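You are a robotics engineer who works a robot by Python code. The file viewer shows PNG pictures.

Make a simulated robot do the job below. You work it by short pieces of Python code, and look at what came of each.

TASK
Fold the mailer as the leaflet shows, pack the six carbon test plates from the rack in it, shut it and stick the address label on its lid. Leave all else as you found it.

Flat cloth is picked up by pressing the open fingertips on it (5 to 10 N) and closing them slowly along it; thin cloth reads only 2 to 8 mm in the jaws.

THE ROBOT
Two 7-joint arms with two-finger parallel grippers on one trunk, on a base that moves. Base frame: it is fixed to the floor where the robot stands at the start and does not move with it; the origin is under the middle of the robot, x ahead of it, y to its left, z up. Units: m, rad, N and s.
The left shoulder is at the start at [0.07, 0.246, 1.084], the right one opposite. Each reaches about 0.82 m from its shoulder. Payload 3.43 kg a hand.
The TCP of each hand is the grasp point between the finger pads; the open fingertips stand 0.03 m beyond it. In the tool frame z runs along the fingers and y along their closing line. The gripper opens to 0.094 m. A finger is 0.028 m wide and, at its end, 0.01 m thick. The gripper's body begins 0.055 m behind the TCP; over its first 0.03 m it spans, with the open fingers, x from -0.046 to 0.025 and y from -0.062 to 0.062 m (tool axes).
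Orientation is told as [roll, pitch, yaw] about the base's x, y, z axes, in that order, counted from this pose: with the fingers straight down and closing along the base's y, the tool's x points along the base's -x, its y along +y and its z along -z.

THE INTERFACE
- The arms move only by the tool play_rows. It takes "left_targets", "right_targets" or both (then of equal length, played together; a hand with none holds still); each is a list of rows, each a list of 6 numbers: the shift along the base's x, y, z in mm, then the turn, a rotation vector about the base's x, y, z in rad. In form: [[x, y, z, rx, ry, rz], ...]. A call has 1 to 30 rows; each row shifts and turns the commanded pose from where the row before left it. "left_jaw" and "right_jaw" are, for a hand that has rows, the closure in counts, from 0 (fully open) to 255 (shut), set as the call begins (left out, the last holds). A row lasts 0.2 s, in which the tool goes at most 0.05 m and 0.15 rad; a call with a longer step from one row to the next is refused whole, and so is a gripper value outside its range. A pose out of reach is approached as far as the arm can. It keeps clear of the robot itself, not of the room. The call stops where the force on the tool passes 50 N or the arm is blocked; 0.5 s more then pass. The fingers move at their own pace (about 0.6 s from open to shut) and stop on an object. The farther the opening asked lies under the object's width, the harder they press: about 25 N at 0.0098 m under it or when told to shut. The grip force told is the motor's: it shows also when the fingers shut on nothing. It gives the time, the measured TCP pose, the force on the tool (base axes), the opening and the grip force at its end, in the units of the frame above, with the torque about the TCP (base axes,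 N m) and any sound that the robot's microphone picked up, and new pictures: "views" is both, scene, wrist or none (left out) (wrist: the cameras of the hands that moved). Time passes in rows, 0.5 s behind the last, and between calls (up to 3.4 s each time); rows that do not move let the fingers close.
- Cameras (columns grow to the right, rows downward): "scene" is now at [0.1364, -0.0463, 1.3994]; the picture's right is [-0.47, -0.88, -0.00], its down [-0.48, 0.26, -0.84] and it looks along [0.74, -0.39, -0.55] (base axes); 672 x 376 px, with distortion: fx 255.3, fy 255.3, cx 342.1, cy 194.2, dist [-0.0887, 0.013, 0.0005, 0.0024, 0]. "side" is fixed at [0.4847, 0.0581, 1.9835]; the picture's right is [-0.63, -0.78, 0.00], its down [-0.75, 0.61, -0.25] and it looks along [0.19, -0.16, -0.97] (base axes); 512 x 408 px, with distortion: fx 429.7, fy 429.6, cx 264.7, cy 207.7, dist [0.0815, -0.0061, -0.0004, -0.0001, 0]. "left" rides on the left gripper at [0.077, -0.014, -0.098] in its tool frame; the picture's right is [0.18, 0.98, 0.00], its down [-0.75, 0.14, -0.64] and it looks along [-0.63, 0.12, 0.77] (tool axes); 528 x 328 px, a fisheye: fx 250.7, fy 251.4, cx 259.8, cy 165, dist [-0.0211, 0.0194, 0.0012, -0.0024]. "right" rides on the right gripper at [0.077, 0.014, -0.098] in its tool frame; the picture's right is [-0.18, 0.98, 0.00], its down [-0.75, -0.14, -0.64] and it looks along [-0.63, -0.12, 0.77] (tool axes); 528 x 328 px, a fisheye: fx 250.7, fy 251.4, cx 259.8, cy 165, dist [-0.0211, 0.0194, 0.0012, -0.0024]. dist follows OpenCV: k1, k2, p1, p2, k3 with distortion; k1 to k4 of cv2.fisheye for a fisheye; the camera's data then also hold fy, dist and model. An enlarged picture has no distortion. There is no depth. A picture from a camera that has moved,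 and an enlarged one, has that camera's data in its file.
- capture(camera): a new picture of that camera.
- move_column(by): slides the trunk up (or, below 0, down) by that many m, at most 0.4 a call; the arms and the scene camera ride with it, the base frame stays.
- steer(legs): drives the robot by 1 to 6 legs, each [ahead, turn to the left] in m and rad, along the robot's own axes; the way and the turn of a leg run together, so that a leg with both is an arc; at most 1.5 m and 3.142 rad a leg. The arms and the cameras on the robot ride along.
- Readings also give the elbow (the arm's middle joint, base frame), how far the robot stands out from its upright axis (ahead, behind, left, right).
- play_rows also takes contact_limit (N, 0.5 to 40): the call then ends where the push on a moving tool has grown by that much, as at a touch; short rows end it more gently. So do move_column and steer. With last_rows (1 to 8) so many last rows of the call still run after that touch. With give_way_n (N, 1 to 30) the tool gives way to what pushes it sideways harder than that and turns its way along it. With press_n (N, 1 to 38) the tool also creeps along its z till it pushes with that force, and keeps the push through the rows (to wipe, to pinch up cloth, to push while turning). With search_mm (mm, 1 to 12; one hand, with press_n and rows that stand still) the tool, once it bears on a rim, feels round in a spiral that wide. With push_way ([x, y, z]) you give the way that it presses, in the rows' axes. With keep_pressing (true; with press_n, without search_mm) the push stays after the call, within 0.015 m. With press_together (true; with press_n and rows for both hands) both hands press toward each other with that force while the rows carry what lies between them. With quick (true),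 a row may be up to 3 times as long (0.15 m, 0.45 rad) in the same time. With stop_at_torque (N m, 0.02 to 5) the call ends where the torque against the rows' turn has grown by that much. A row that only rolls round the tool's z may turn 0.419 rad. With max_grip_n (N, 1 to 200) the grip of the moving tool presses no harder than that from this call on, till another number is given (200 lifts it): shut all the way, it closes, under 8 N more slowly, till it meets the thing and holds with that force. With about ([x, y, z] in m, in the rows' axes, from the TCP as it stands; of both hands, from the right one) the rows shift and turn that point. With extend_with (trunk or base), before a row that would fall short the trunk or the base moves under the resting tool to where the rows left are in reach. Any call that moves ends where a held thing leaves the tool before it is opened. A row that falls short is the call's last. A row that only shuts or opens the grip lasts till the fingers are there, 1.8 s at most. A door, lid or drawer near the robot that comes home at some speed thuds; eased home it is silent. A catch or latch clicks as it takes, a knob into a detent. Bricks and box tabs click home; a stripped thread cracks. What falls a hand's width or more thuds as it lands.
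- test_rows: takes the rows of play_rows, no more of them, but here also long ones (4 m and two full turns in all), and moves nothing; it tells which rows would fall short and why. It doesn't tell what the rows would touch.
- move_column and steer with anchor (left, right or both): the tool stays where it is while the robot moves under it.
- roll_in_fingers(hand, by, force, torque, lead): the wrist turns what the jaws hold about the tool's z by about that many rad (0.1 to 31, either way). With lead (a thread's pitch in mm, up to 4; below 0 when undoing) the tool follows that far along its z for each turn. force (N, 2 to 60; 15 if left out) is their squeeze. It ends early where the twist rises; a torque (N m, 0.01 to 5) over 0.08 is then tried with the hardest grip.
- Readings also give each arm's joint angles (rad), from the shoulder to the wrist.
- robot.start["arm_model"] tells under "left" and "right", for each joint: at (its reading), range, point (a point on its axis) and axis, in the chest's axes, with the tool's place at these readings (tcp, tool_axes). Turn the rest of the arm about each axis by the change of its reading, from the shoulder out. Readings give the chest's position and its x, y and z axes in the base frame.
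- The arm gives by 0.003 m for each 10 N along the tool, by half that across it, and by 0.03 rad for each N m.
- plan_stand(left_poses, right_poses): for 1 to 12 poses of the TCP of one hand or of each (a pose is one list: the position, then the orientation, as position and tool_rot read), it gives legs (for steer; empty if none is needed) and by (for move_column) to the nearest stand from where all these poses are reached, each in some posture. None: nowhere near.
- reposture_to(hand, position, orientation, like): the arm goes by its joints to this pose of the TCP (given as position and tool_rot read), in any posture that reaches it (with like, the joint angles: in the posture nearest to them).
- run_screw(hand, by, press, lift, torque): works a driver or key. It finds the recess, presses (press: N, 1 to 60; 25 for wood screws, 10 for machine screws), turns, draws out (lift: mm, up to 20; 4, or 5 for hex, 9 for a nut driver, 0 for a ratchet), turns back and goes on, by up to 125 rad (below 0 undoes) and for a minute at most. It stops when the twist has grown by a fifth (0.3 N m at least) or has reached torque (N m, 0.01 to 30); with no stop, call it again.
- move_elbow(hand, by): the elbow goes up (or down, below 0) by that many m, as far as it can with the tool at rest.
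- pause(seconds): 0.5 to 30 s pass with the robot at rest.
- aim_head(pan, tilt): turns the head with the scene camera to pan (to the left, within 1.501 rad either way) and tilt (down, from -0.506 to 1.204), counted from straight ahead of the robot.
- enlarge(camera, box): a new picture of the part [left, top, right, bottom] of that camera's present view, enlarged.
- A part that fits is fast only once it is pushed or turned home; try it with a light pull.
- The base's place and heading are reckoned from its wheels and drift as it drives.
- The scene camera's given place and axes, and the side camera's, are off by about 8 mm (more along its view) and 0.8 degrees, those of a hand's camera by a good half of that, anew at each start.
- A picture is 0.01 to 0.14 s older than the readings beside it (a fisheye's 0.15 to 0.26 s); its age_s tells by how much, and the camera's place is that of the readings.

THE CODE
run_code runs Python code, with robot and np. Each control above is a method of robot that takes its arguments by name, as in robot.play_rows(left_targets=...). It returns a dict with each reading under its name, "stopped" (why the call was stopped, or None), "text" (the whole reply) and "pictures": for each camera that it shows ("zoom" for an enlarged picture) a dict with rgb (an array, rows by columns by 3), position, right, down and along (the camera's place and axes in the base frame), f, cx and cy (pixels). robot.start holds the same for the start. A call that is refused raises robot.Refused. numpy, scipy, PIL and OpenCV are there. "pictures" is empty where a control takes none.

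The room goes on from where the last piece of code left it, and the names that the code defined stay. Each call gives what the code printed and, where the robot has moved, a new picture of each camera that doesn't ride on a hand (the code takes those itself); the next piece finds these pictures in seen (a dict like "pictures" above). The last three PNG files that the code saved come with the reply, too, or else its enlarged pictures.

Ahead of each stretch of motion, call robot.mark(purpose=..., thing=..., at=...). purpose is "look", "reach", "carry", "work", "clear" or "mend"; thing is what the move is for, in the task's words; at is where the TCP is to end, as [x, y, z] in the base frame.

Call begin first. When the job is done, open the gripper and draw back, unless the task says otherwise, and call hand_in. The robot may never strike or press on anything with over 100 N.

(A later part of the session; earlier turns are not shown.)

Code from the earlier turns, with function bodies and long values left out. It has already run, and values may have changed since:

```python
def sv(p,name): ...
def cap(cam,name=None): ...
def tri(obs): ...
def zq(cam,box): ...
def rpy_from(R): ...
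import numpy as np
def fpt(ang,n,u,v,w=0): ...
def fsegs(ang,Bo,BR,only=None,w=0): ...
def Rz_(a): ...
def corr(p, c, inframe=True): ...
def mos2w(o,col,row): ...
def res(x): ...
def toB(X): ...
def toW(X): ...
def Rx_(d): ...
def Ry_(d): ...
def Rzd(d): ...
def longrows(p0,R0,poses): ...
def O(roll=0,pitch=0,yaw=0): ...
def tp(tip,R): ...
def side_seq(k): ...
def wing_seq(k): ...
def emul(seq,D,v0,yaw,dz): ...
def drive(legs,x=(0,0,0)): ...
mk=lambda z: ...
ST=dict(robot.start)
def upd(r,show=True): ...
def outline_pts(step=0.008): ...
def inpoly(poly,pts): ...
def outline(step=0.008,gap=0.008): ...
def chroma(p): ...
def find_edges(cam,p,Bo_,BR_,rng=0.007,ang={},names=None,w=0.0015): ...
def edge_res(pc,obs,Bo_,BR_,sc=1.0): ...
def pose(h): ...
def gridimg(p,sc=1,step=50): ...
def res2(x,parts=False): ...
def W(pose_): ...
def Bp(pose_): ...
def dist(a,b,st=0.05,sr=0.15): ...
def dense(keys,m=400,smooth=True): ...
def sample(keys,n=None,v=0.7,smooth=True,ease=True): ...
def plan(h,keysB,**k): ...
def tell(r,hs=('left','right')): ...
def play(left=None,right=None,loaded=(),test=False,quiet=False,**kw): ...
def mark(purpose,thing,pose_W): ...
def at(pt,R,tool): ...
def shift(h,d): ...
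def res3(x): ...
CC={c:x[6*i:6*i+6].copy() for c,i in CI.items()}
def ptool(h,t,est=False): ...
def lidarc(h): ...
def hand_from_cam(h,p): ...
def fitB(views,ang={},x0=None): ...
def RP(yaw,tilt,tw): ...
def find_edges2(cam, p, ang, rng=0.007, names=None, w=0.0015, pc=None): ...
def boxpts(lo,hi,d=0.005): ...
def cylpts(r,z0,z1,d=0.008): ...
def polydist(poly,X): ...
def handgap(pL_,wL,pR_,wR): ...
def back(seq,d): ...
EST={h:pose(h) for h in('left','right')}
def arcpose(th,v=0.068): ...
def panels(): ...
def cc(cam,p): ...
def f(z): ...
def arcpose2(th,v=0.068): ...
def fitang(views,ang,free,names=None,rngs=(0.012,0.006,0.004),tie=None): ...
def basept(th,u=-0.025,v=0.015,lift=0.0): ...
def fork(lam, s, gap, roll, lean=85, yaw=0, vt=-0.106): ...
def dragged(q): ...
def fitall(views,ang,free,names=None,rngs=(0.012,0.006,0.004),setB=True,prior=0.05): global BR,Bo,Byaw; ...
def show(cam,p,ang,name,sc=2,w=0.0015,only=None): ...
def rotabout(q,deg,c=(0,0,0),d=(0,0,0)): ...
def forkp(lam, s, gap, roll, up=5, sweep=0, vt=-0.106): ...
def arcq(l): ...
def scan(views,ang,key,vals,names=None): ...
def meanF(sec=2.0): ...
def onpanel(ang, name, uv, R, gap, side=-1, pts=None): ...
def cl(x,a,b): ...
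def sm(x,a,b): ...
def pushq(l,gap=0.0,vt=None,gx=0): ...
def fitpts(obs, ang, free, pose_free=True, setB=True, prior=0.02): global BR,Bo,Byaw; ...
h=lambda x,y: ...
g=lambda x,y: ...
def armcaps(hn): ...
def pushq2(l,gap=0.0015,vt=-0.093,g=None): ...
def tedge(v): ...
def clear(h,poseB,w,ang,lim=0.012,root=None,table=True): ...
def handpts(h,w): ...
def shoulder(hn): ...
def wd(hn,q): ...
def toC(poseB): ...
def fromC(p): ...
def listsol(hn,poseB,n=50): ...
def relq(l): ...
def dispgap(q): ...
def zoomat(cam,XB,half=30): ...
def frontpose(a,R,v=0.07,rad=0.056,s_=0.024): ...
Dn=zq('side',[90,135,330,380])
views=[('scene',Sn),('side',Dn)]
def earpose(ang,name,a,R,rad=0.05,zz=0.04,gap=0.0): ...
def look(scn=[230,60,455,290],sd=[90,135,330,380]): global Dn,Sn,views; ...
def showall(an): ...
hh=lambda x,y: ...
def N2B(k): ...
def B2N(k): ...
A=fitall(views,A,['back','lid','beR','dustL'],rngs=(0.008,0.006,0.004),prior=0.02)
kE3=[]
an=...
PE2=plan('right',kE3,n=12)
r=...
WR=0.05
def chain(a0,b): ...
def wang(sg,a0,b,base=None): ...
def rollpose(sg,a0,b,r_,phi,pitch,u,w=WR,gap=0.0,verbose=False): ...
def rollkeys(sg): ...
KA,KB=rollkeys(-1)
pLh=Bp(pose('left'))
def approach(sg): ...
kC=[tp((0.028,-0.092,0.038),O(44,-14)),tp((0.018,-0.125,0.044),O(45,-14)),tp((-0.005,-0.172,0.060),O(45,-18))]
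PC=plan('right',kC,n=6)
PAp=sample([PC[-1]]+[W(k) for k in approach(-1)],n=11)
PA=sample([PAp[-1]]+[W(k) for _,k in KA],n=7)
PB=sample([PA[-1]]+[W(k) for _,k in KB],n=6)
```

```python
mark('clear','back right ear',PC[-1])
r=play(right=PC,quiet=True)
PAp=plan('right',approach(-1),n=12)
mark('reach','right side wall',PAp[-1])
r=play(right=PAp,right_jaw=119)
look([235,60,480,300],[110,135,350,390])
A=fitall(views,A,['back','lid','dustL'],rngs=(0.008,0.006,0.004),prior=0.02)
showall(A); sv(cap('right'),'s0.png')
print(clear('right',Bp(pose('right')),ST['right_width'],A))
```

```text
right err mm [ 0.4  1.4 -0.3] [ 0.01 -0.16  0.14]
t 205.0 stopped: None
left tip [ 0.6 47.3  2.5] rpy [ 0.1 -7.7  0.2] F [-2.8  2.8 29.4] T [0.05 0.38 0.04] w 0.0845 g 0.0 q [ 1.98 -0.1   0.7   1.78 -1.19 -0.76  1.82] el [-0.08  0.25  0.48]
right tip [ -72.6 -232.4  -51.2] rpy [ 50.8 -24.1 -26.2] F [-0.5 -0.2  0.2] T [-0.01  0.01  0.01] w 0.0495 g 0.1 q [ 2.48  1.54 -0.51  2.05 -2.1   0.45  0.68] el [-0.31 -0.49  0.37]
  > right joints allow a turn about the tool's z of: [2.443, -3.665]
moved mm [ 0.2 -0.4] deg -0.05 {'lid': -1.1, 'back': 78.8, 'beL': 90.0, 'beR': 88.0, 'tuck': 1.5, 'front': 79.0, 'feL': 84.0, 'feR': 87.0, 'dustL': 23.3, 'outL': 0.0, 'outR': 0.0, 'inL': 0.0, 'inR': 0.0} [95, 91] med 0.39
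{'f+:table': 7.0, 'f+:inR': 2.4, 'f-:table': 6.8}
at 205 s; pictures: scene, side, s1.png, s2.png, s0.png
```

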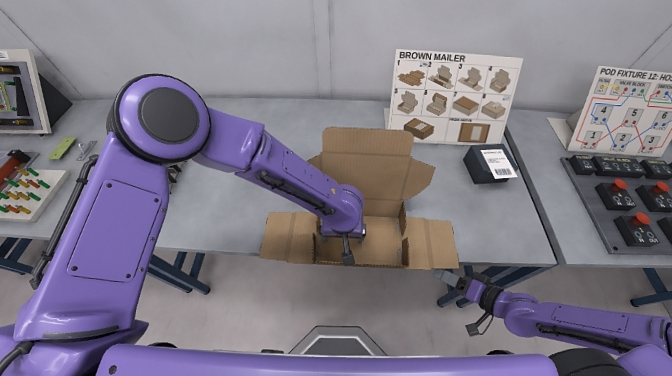

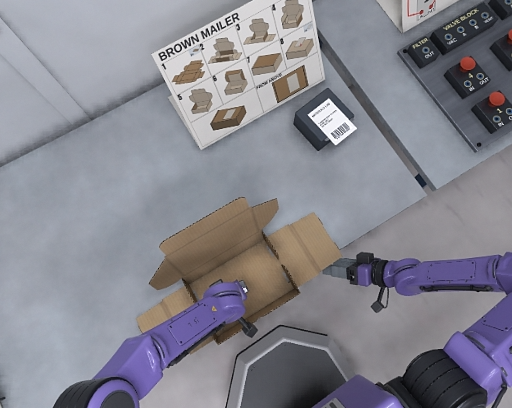

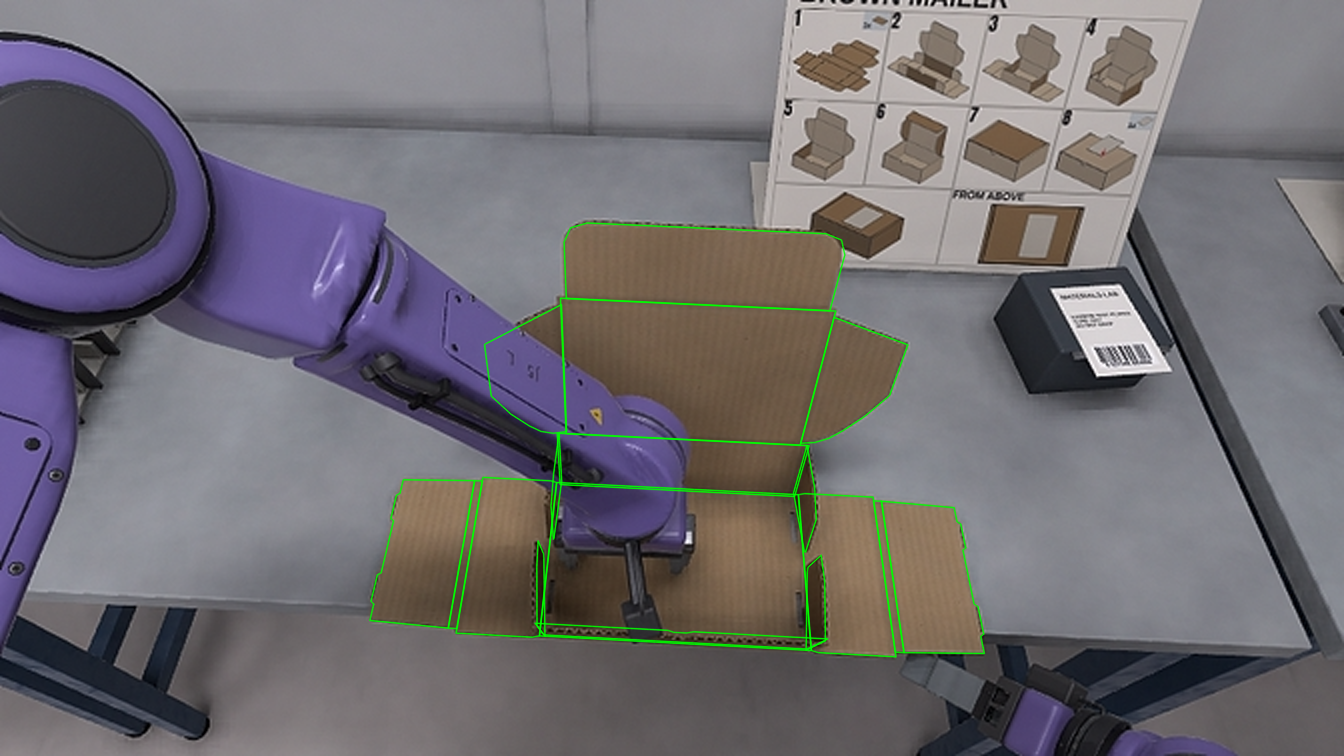

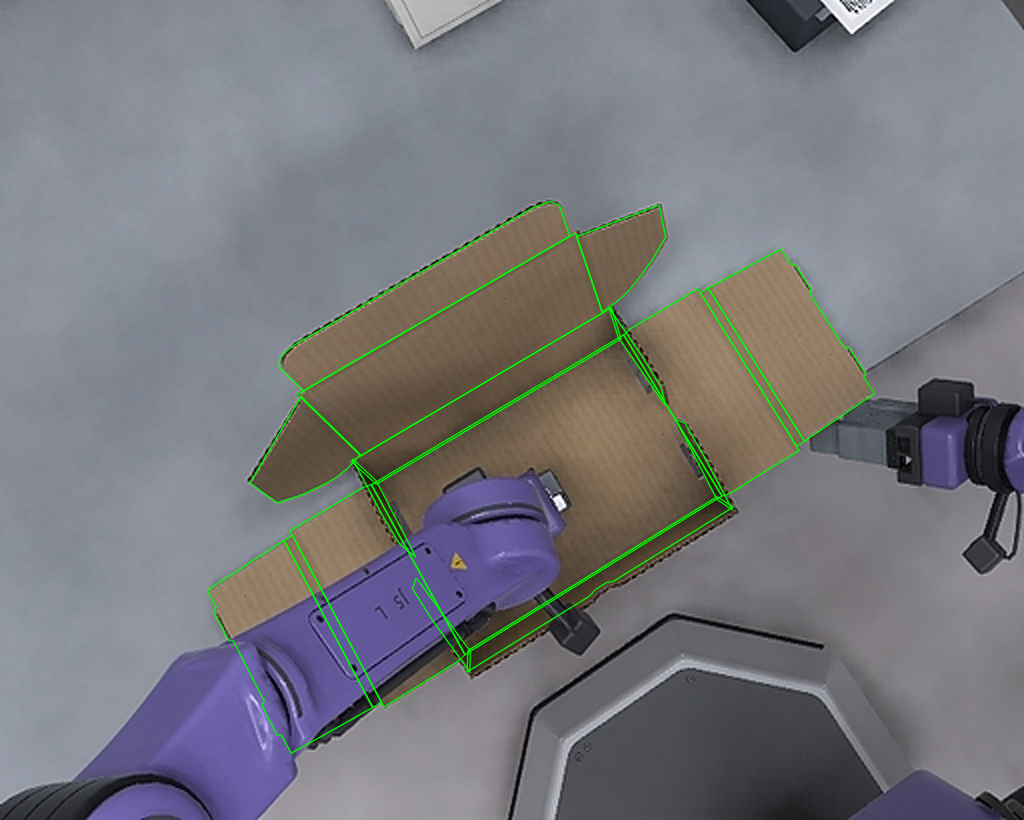

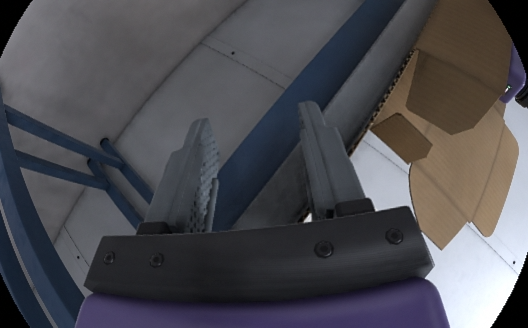

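```python
A.update(dustL=17,front=77,beR=86,feR=86)
KA,KB=rollkeys(-1)
PA=plan('right',[k for _,k in KA],n=14)
mark('work','right side wall',PA[-1])
r=play(right=PA,loaded=('right',))
look([235,60,480,300],[110,135,350,390])
an=wang(-1,87,36); showall(an); sv(cap('right'),'s0.png')
```

```text
t 208.2 stopped: None
left tip [ 0.5 47.6  2.5] rpy [ 0.1 -7.7  0.3] F [-1.8  3.8 30.2] T [0.07 0.35 0.03] w 0.0845 g 0.1 q [ 1.98 -0.1   0.7   1.78 -1.19 -0.76  1.82] el [-0.08  0.25  0.48]
right tip [ -16.9 -132.    85.2] rpy [45.3 -6.1 -6.2] F [-2.2 -2.   0. ] T [ 0.01 -0.01  0.11] w 0.0492 g 0.1 q [ 2.41  0.42 -0.18  2.21 -2.14  0.76  1.48] el [-0.14 -0.32  0.56]
  > right joints allow a turn about the tool's z of: [1.745, -5.061]
at 208 s; pictures: scene, side, s1.png, s2.png, s0.png
```

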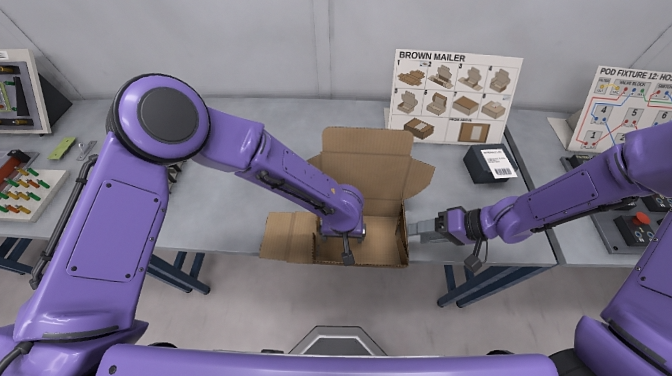

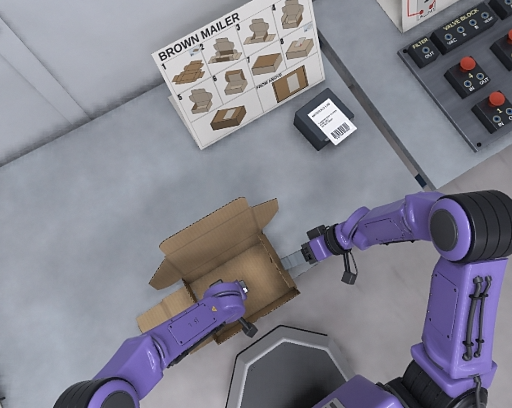

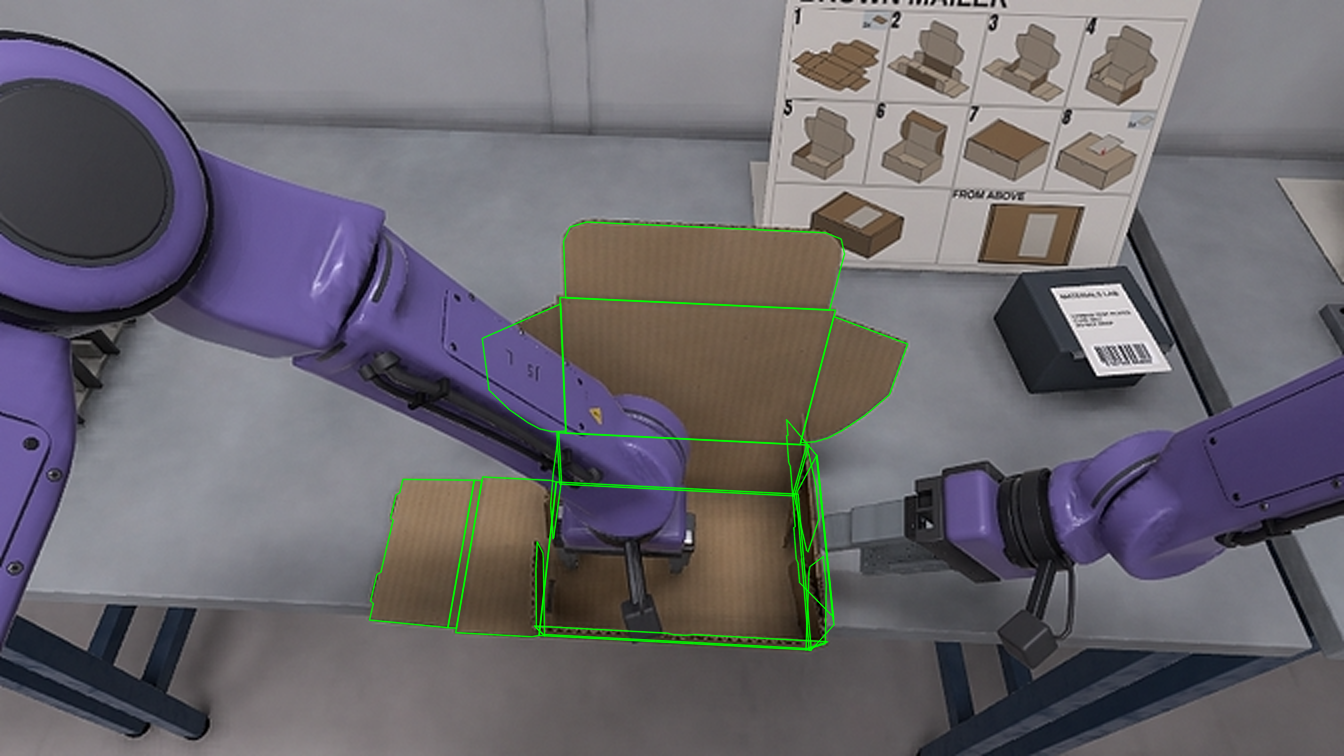

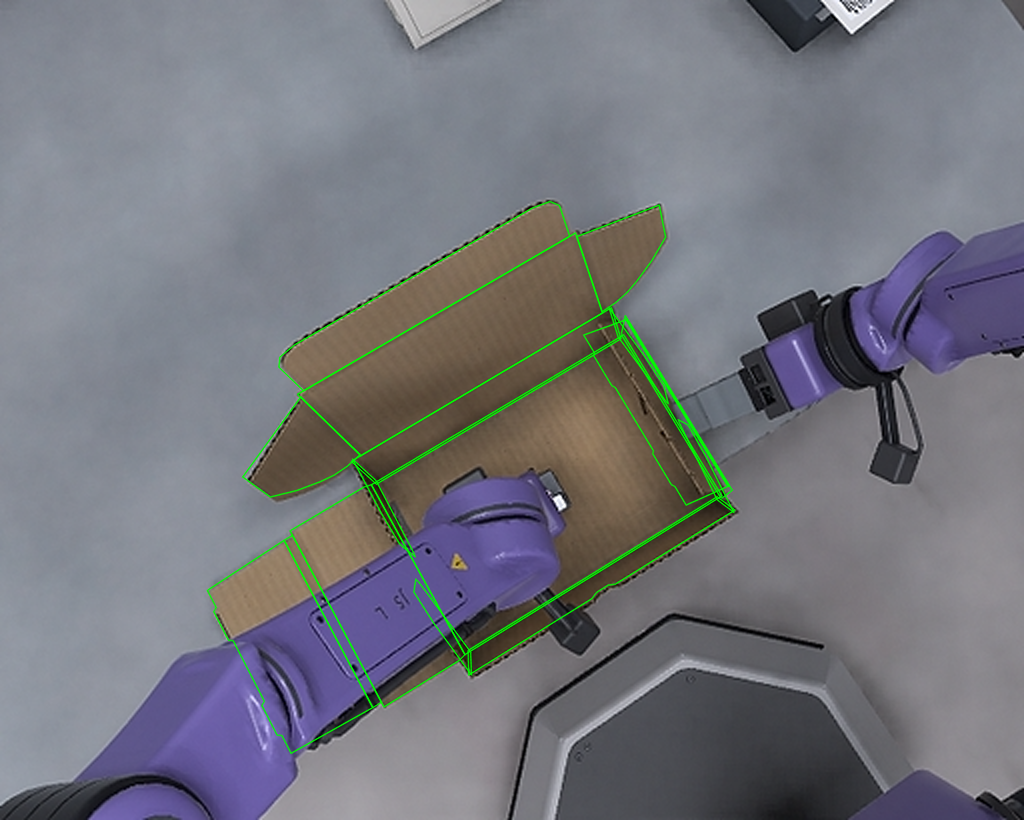

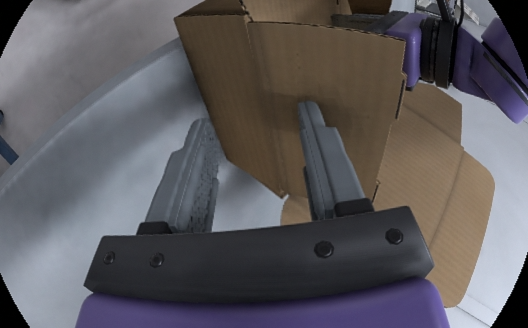

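```python
m=pose('right'); EST['right']=m
PB=plan('right',[k for _,k in KB],n=14)
mark('work','right inner wall',PB[-1])
r=play(right=PB,loaded=('right',),contact_limit=9)
look([290,130,440,290],[180,210,320,350])
an=wang(-1,90,134); showall(an); sv(cap('right'),'s0.png')
print(clear('right',Bp(pose('right')),ST['right_width'],an))
```

```text
t 211.0 stopped: stopped in row 7 (right hand): the force on the tool changed by as much as was asked; the commanded pose now lies on the row's line, as far along as the tool got
left tip [ 0.7 47.6  2.5] rpy [-0.  -8.   0.3] F [-2.1  2.5 28.9] T [0.15 0.33 0.07] w 0.0845 g 0.1 q [ 1.98 -0.1   0.7   1.78 -1.19 -0.76  1.82] el [-0.08  0.25  0.48]
right tip [ -13.6 -101.9   66.6] rpy [37.1 -3.7 -2.8] F [-0.8 -3.2  2.5] T [0.09 0.01 0.04] w 0.0495 g 0.0 q [ 2.37  0.24 -0.06  2.19 -2.05  0.64  1.62] el [-0.11 -0.26  0.56]
  > right joints allow a turn about the tool's z of: [1.571, -5.411]
  > stopped in row 7 (right hand): the force on the tool changed by as much as was asked; the commanded pose now lies on the row's line, as far along as the tool got
{'f-:feR': 0.6, 'f-:beR': 12.0, 'f-:outR': 1.4}
at 211 s; pictures: scene, side, s1.png, s2.png, s0.png
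```

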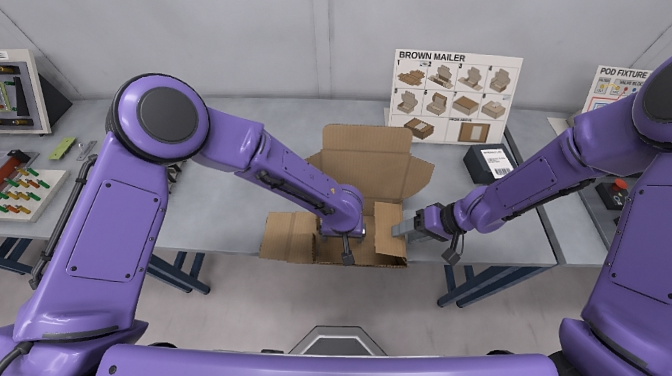

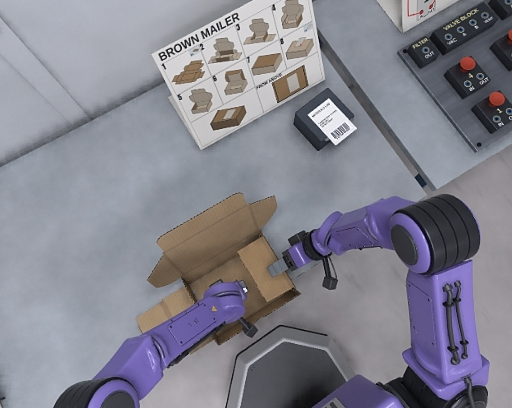

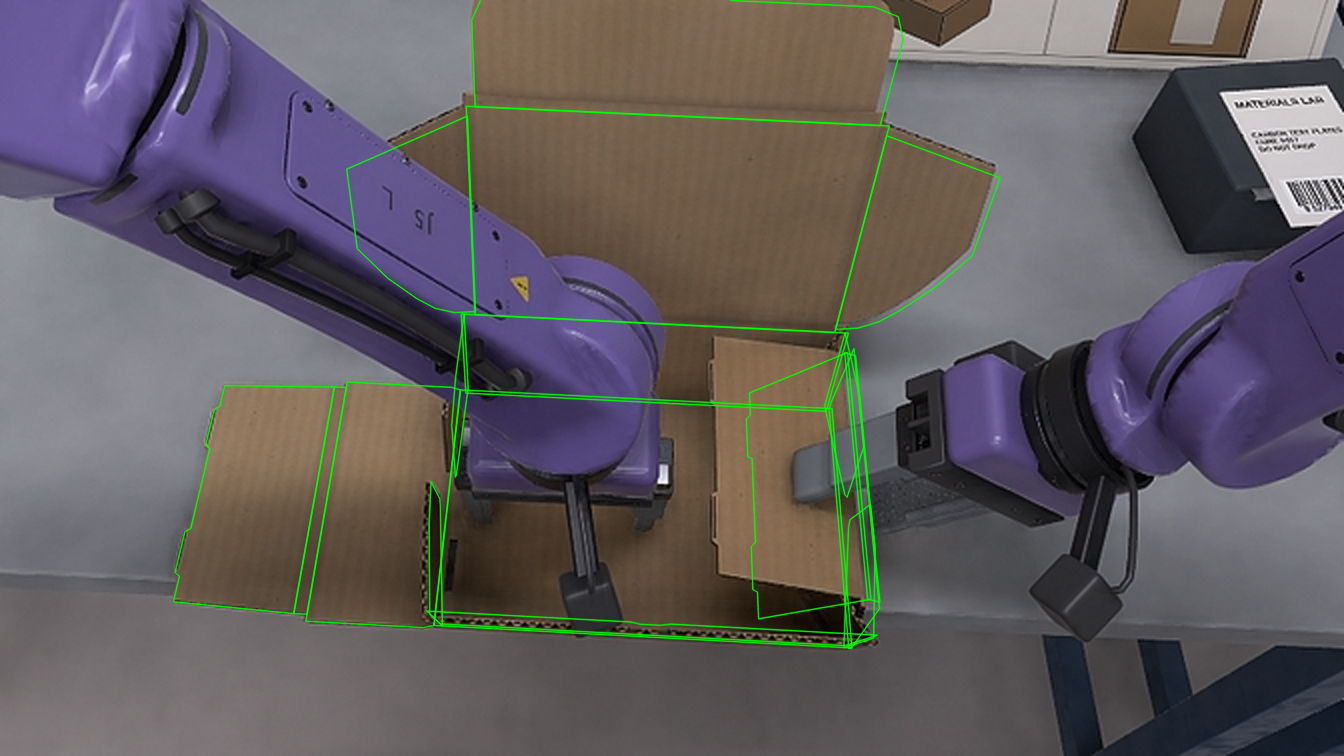

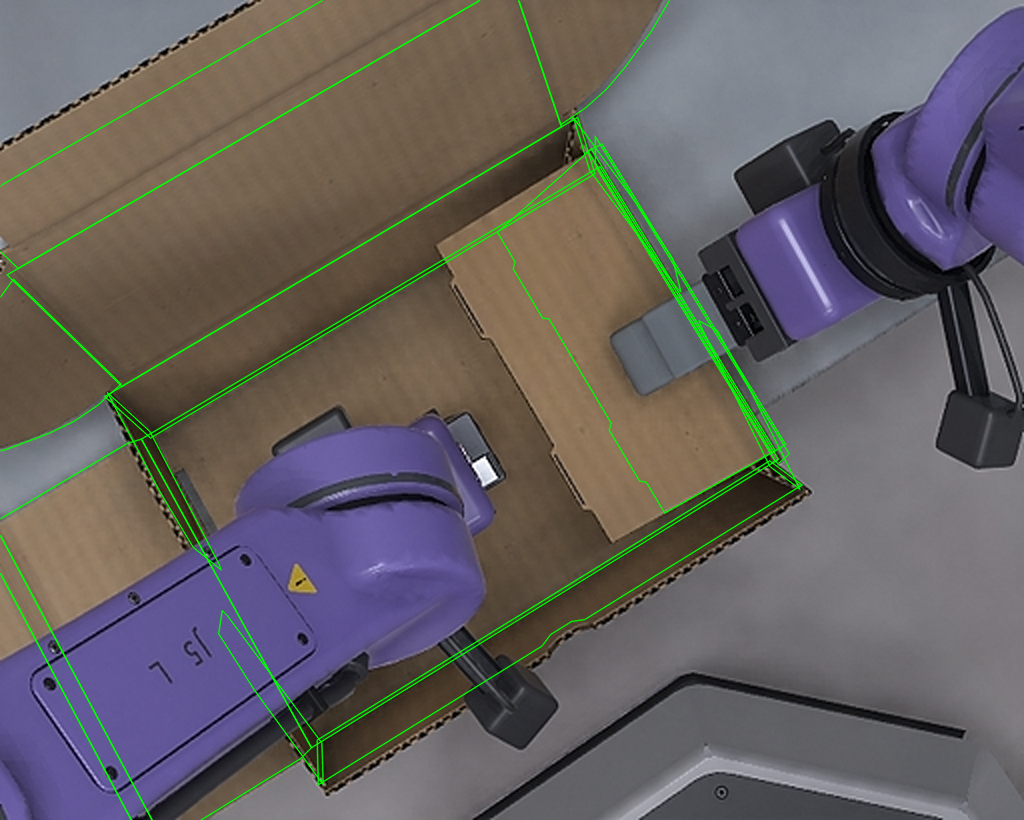

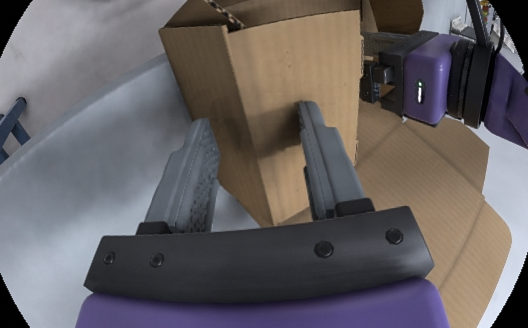

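```python
Lw=cap('left'); 
Z1=zq('right',[130,0,330,140]); sv(Z1,'s0.png')
Z2=zq('left',[300,0,528,200]); sv(Z2,'s1.png')
Z3=zq('scene',[365,195,425,275]); sv(Z3,'s2.png')
```

```text
at 211 s; pictures: s0.png, s1.png, s2.png
```

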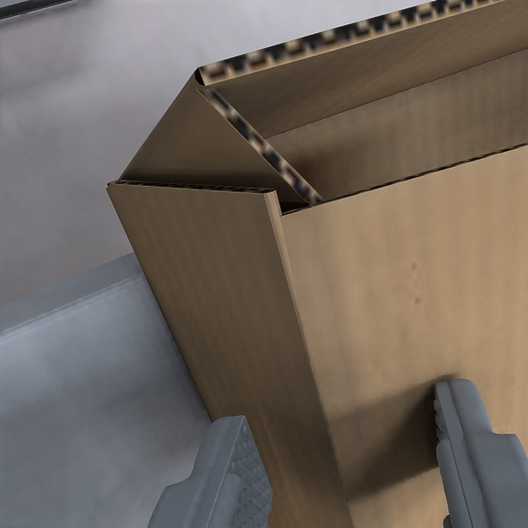

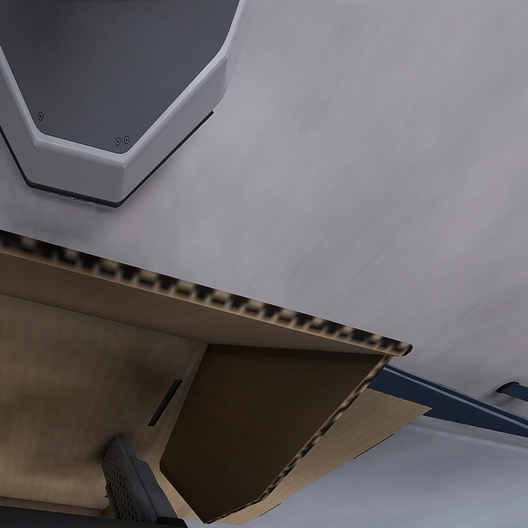

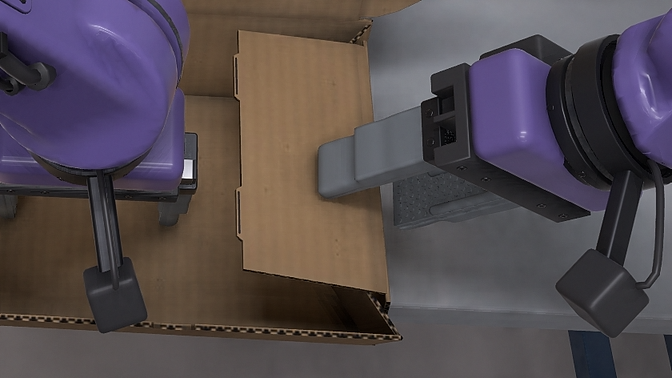

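```python
print(list(CC.keys()))
Zs=Z3; Zr=Z1
obs=[('scene',Zs,(238,31),'inR',70.8,-268.4,-1.5),('scene',Zs,(243,270),'inR',-70.8,-268.4,-1.5),('scene',Zs,(387,292),'inR',-73.8,-198.7,-1.5),('scene',Zs,(367,47),'inR',73.8,-198.7,-1.5),
('scene',Zs,(399,337),'front',-149.1,-114.7,0),('scene',Zs,(389,305),'outR',-77.8,-191.1,-1.5),
('side',Dn,hh(437,247),'inR',70.8,-268.4,-1.5),('side',Dn,hh(613,543),'inR',-70.8,-268.4,-1.5),('side',Dn,hh(806,490),'front',-149.1,-114.7,0),('side',Dn,hh(574,116),'back',149.1,-114.7,0),
('right',Zr,(108,184),'outR',-77.8,-118.3,-1.5),('right',Zr,(265,192),'outR',-77.8,-191.1,-1.5),('right',Zr,(203,76),'front',-149.1,-114.7,0),('right',Zr,(282,216),'inR',-73.8,-198.7,-1.5)]
an=wang(-1,93,85); an.update(front=73,back=75,feR=112,beR=110)
an=fitpts(obs,an,['outR','stripR','inR','front','back'],pose_free=False,setB=False)
show('scene',Zs,an,'s0.png',only=None); show('right',Zr,an,'s1.png'); show('side',Dn,an,'s2.png')
print(clear('right',Bp(pose('right')),ST['right_width'],an))
```

```text
['side', 'scene', 'left', 'right']
moved [-0.  0.] -0.0 {'lid': -1.1, 'back': 79.1, 'beL': 90.0, 'beR': 110.0, 'tuck': 1.5, 'front': 75.7, 'feL': 84.0, 'feR': 112.0, 'dustL': 17.0, 'outL': 0.0, 'outR': 98.5, 'inL': 0.0, 'inR': 67.1, 'stripR': 9.9} res [2.7 2.7 2.1 5.  1.4 1.1 1.6 0.8 0.5 0.9 4.4 1.  2.2 4.5]
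{'f+:feR': 11.2, 'f+:inR': -1.4, 'f-:outR': 8.9}
at 211 s; pictures: s0.png, s1.png, s2.png
```

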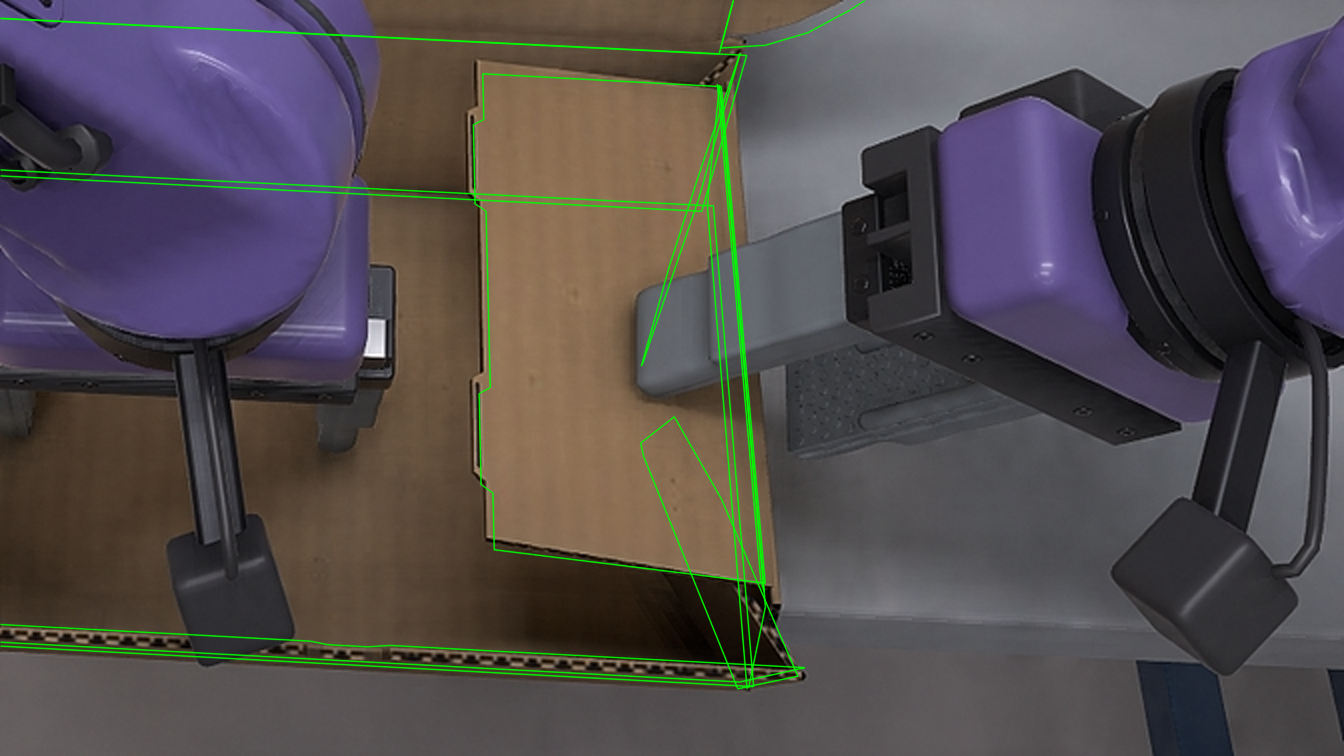

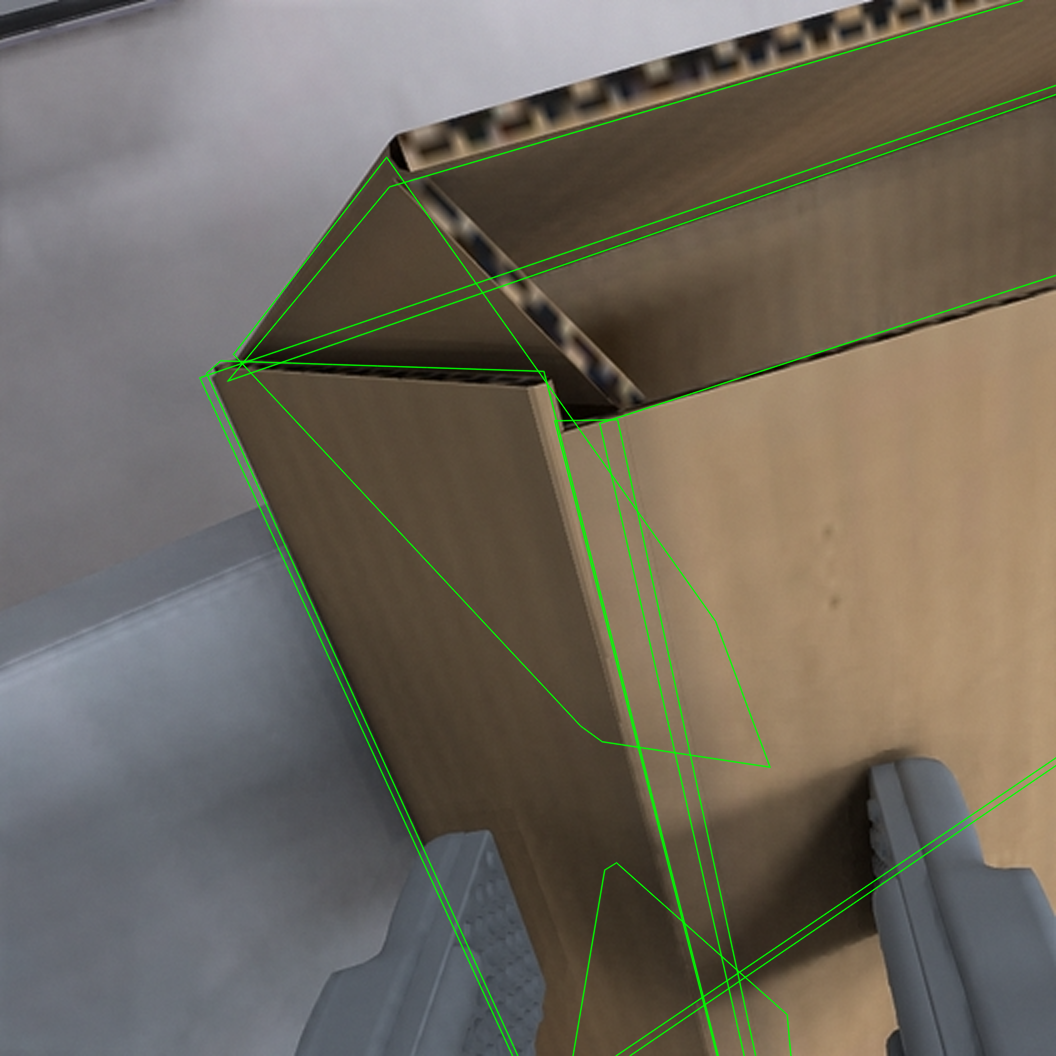

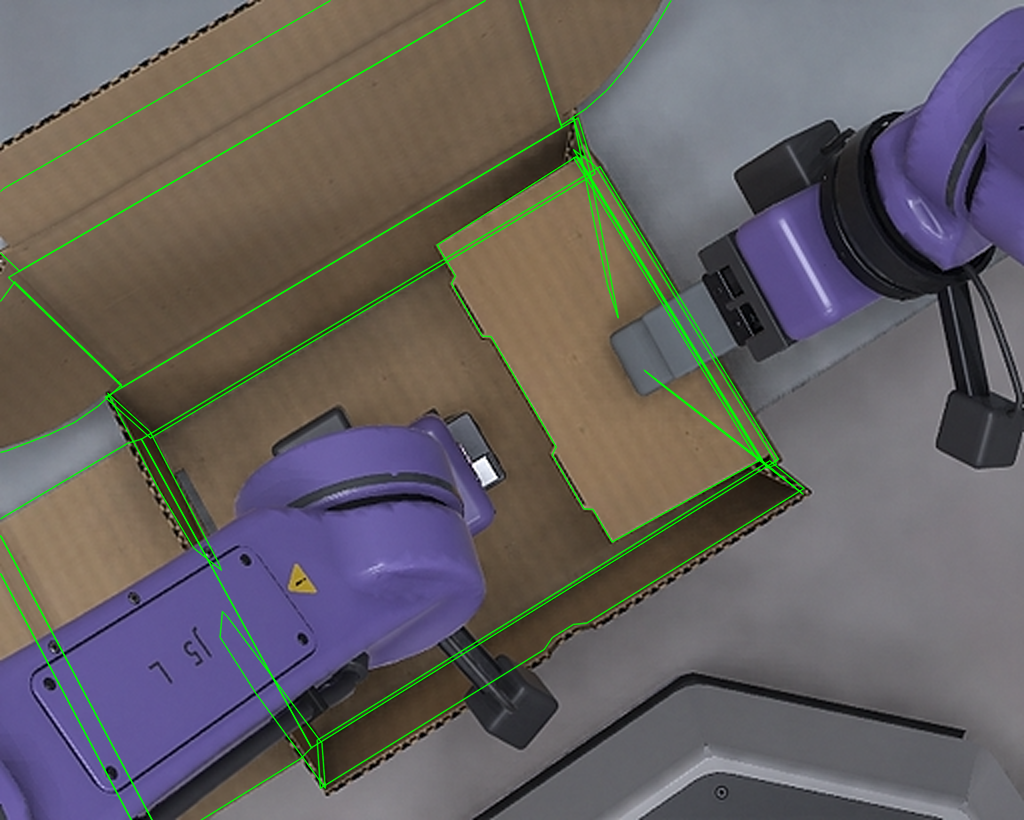

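```python
def triB(*ob):
    X=tri([(cc(c,p),uv) for c,p,uv in ob])
    return X
for nm,ob in (('far back',[('scene',Zs,(238,31)),('side',Dn,hh(437,247))]),('far front',[('scene',Zs,(243,270)),('side',Dn,hh(613,543))]),
   ('strip front',[('scene',Zs,(387,292)),('right',Zr,(282,216))]),('outer top front',[('scene',Zs,(389,305)),('right',Zr,(267,192))]),('front wall corner',[('scene',Zs,(399,337)),('right',Zr,(203,76)),('side',Dn,hh(806,490))]),
   ('ear under edge',[('scene',Zs,(370,290)),('right',Zr,(316,202))])):
    X=triB(*ob); print(nm,X if not isinstance(X,tuple) else (toB(X[0]).round(4),X[1:]))
Z4=zq('right',[215,30,275,90]); sv(Z4,'s0.png')
Z5=zq('side',[275,250,310,300]); sv(Z5,'s1.png')
Z6=zq('scene',[395,243,415,270]); sv(Z6,'s2.png')
k=Bp(pose('right')); w_=ST['right_width']
for s_ in (1,-1):
    print([((k[0]+k[1]@np.array([x,s_*w_/2,0.03]))*1000).round(1) for x in (-0.014,0.014)])
```

```text
far back (array([ 0.0687, -0.0338,  0.0917]), ([0.0011, 0.0011],))
far front (array([-0.0713, -0.0341,  0.0893]), ([0.0014, 0.0014],))
strip front (array([-0.0737, -0.1078,  0.0762]), ([0.0001, 0.0001],))
outer top front (array([-0.0786, -0.1087,  0.074 ]), ([0.001, 0.001],))
front wall corner (array([-0.0946, -0.1137,  0.0722]), ([0.001, 0.0006, 0.0014],))
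ear under edge (array([-0.0731, -0.0994,  0.0752]), ([0.0004, 0.0004],))
[array([  0.4, -82.8,  82.4]), array([-27.6, -81.4,  80.6])]
[array([   0.3, -122.3,   52.6]), array([ -27.6, -121. ,   50.8])]
at 211 s; pictures: s0.png, s1.png, s2.png
```

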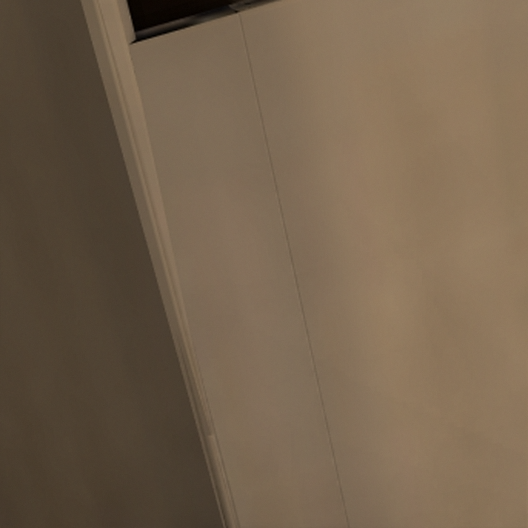

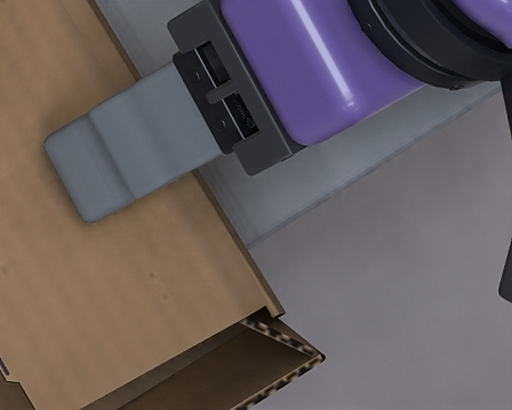

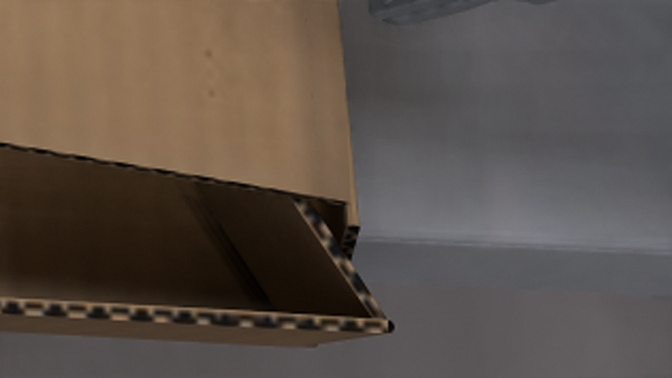

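```python
def chain2(a0,a1,a2):
    a=np.radians([a0,a0+a1,a0+a1+a2]); d=np.c_[np.cos(a),np.sin(a)]
    top=np.array([0.1183,0])+0.0728*d[0]; end=top+0.0076*d[1]
    return top,end,d[2],np.array([d[2][1],-d[2][0]])
def wang2(sg,a0,a1,a2,base=None):
    an=dict(base or A); S='L' if sg>0 else 'R'; an.update({'out'+S:a0,'strip'+S:a1,'in'+S:a2}); return an
def roll2(sg,a0,a1,a2,r2,phi,w,pitch=-4,u=-0.014,gap=0.0):
    # r2: where the pad-side tip edge of the upper finger lies along the inner wall
    top,end,d,n=chain2(a0,a1,a2); R=O(-sg*phi,pitch,0); n3=np.array([0,sg*n[0],n[1]])
    C=np.array([[x,-sg*(w/2+y),0.03] for x in(-0.014,0.014) for y in (0,0.010)]); X=C@R.T
    pad=(X[0]+X[2])/2; U=end+r2*d+(0.0015+gap+pad@n3-(X@n3).min())*n
    p=np.array([u,sg*U[0],U[1]])-pad
    return (p,R)
A.update(front=76,back=78)
EST['right']=pose('right')
cf=[(92,58,2,0.024,40),(82,46,1,0.029,43),(73,36,1,0.033,45)]
kk=[roll2(-1,*c_,0.05) for c_ in cf]
for c_,k in zip(cf,kk): print(c_,((k[0]+0.03*k[1][:,2])*1000).round(0),clear('right',k,0.05,wang2(-1,*c_[:3]),lim=0.02),wd('right',k))
PM=plan('right',kk,n=7)
mark('mend','right inner wall',PM[-1])
r=play(right=PM,loaded=('right',))
look([290,130,440,290],[180,210,320,350])
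an=wang2(-1,*cf[-1][:3]); showall(an); Rw=cap('right'); show('right',Rw,an,'s0.png')
```

```text
(92, 58, 2, 0.024, 40) [ -14. -108.   74.] {'f+:inR': 0.0, 'f-:feR': 6.1, 'f-:beR': 15.9, 'f-:outR': 9.0, 'f-:stripR': 17.0} 0.346
(82, 46, 1, 0.029, 43) [ -14. -127.   86.] {'f+:inR': 0.0, 'f-:outR': 14.9, 'f-:stripR': 14.9} 0.349
(73, 36, 1, 0.033, 45) [ -14. -150.   92.] {'f+:inR': 0.0} 0.356
t 212.8 stopped: None
left tip [ 0.6 47.6  2.5] rpy [-0.1 -7.8  0.2] F [-2.1  3.8 29. ] T [0.03 0.37 0.05] w 0.0845 g 0.0 q [ 1.98 -0.1   0.7   1.78 -1.18 -0.76  1.82] el [-0.08  0.25  0.48]
right tip [ -14.2 -150.4   90.7] rpy [44.7 -3.  -3.3] F [-0.   0.3 -0.5] T [-0.01  0.01 -0.04] w 0.0495 g 0.0 q [ 2.41  0.35 -0.23  2.14 -2.32  0.9   1.59] el [-0.13 -0.3   0.57]
  > right joints allow a turn about the tool's z of: [1.745, -5.061]
at 213 s; pictures: scene, side, s1.png, s2.png, s0.png
```

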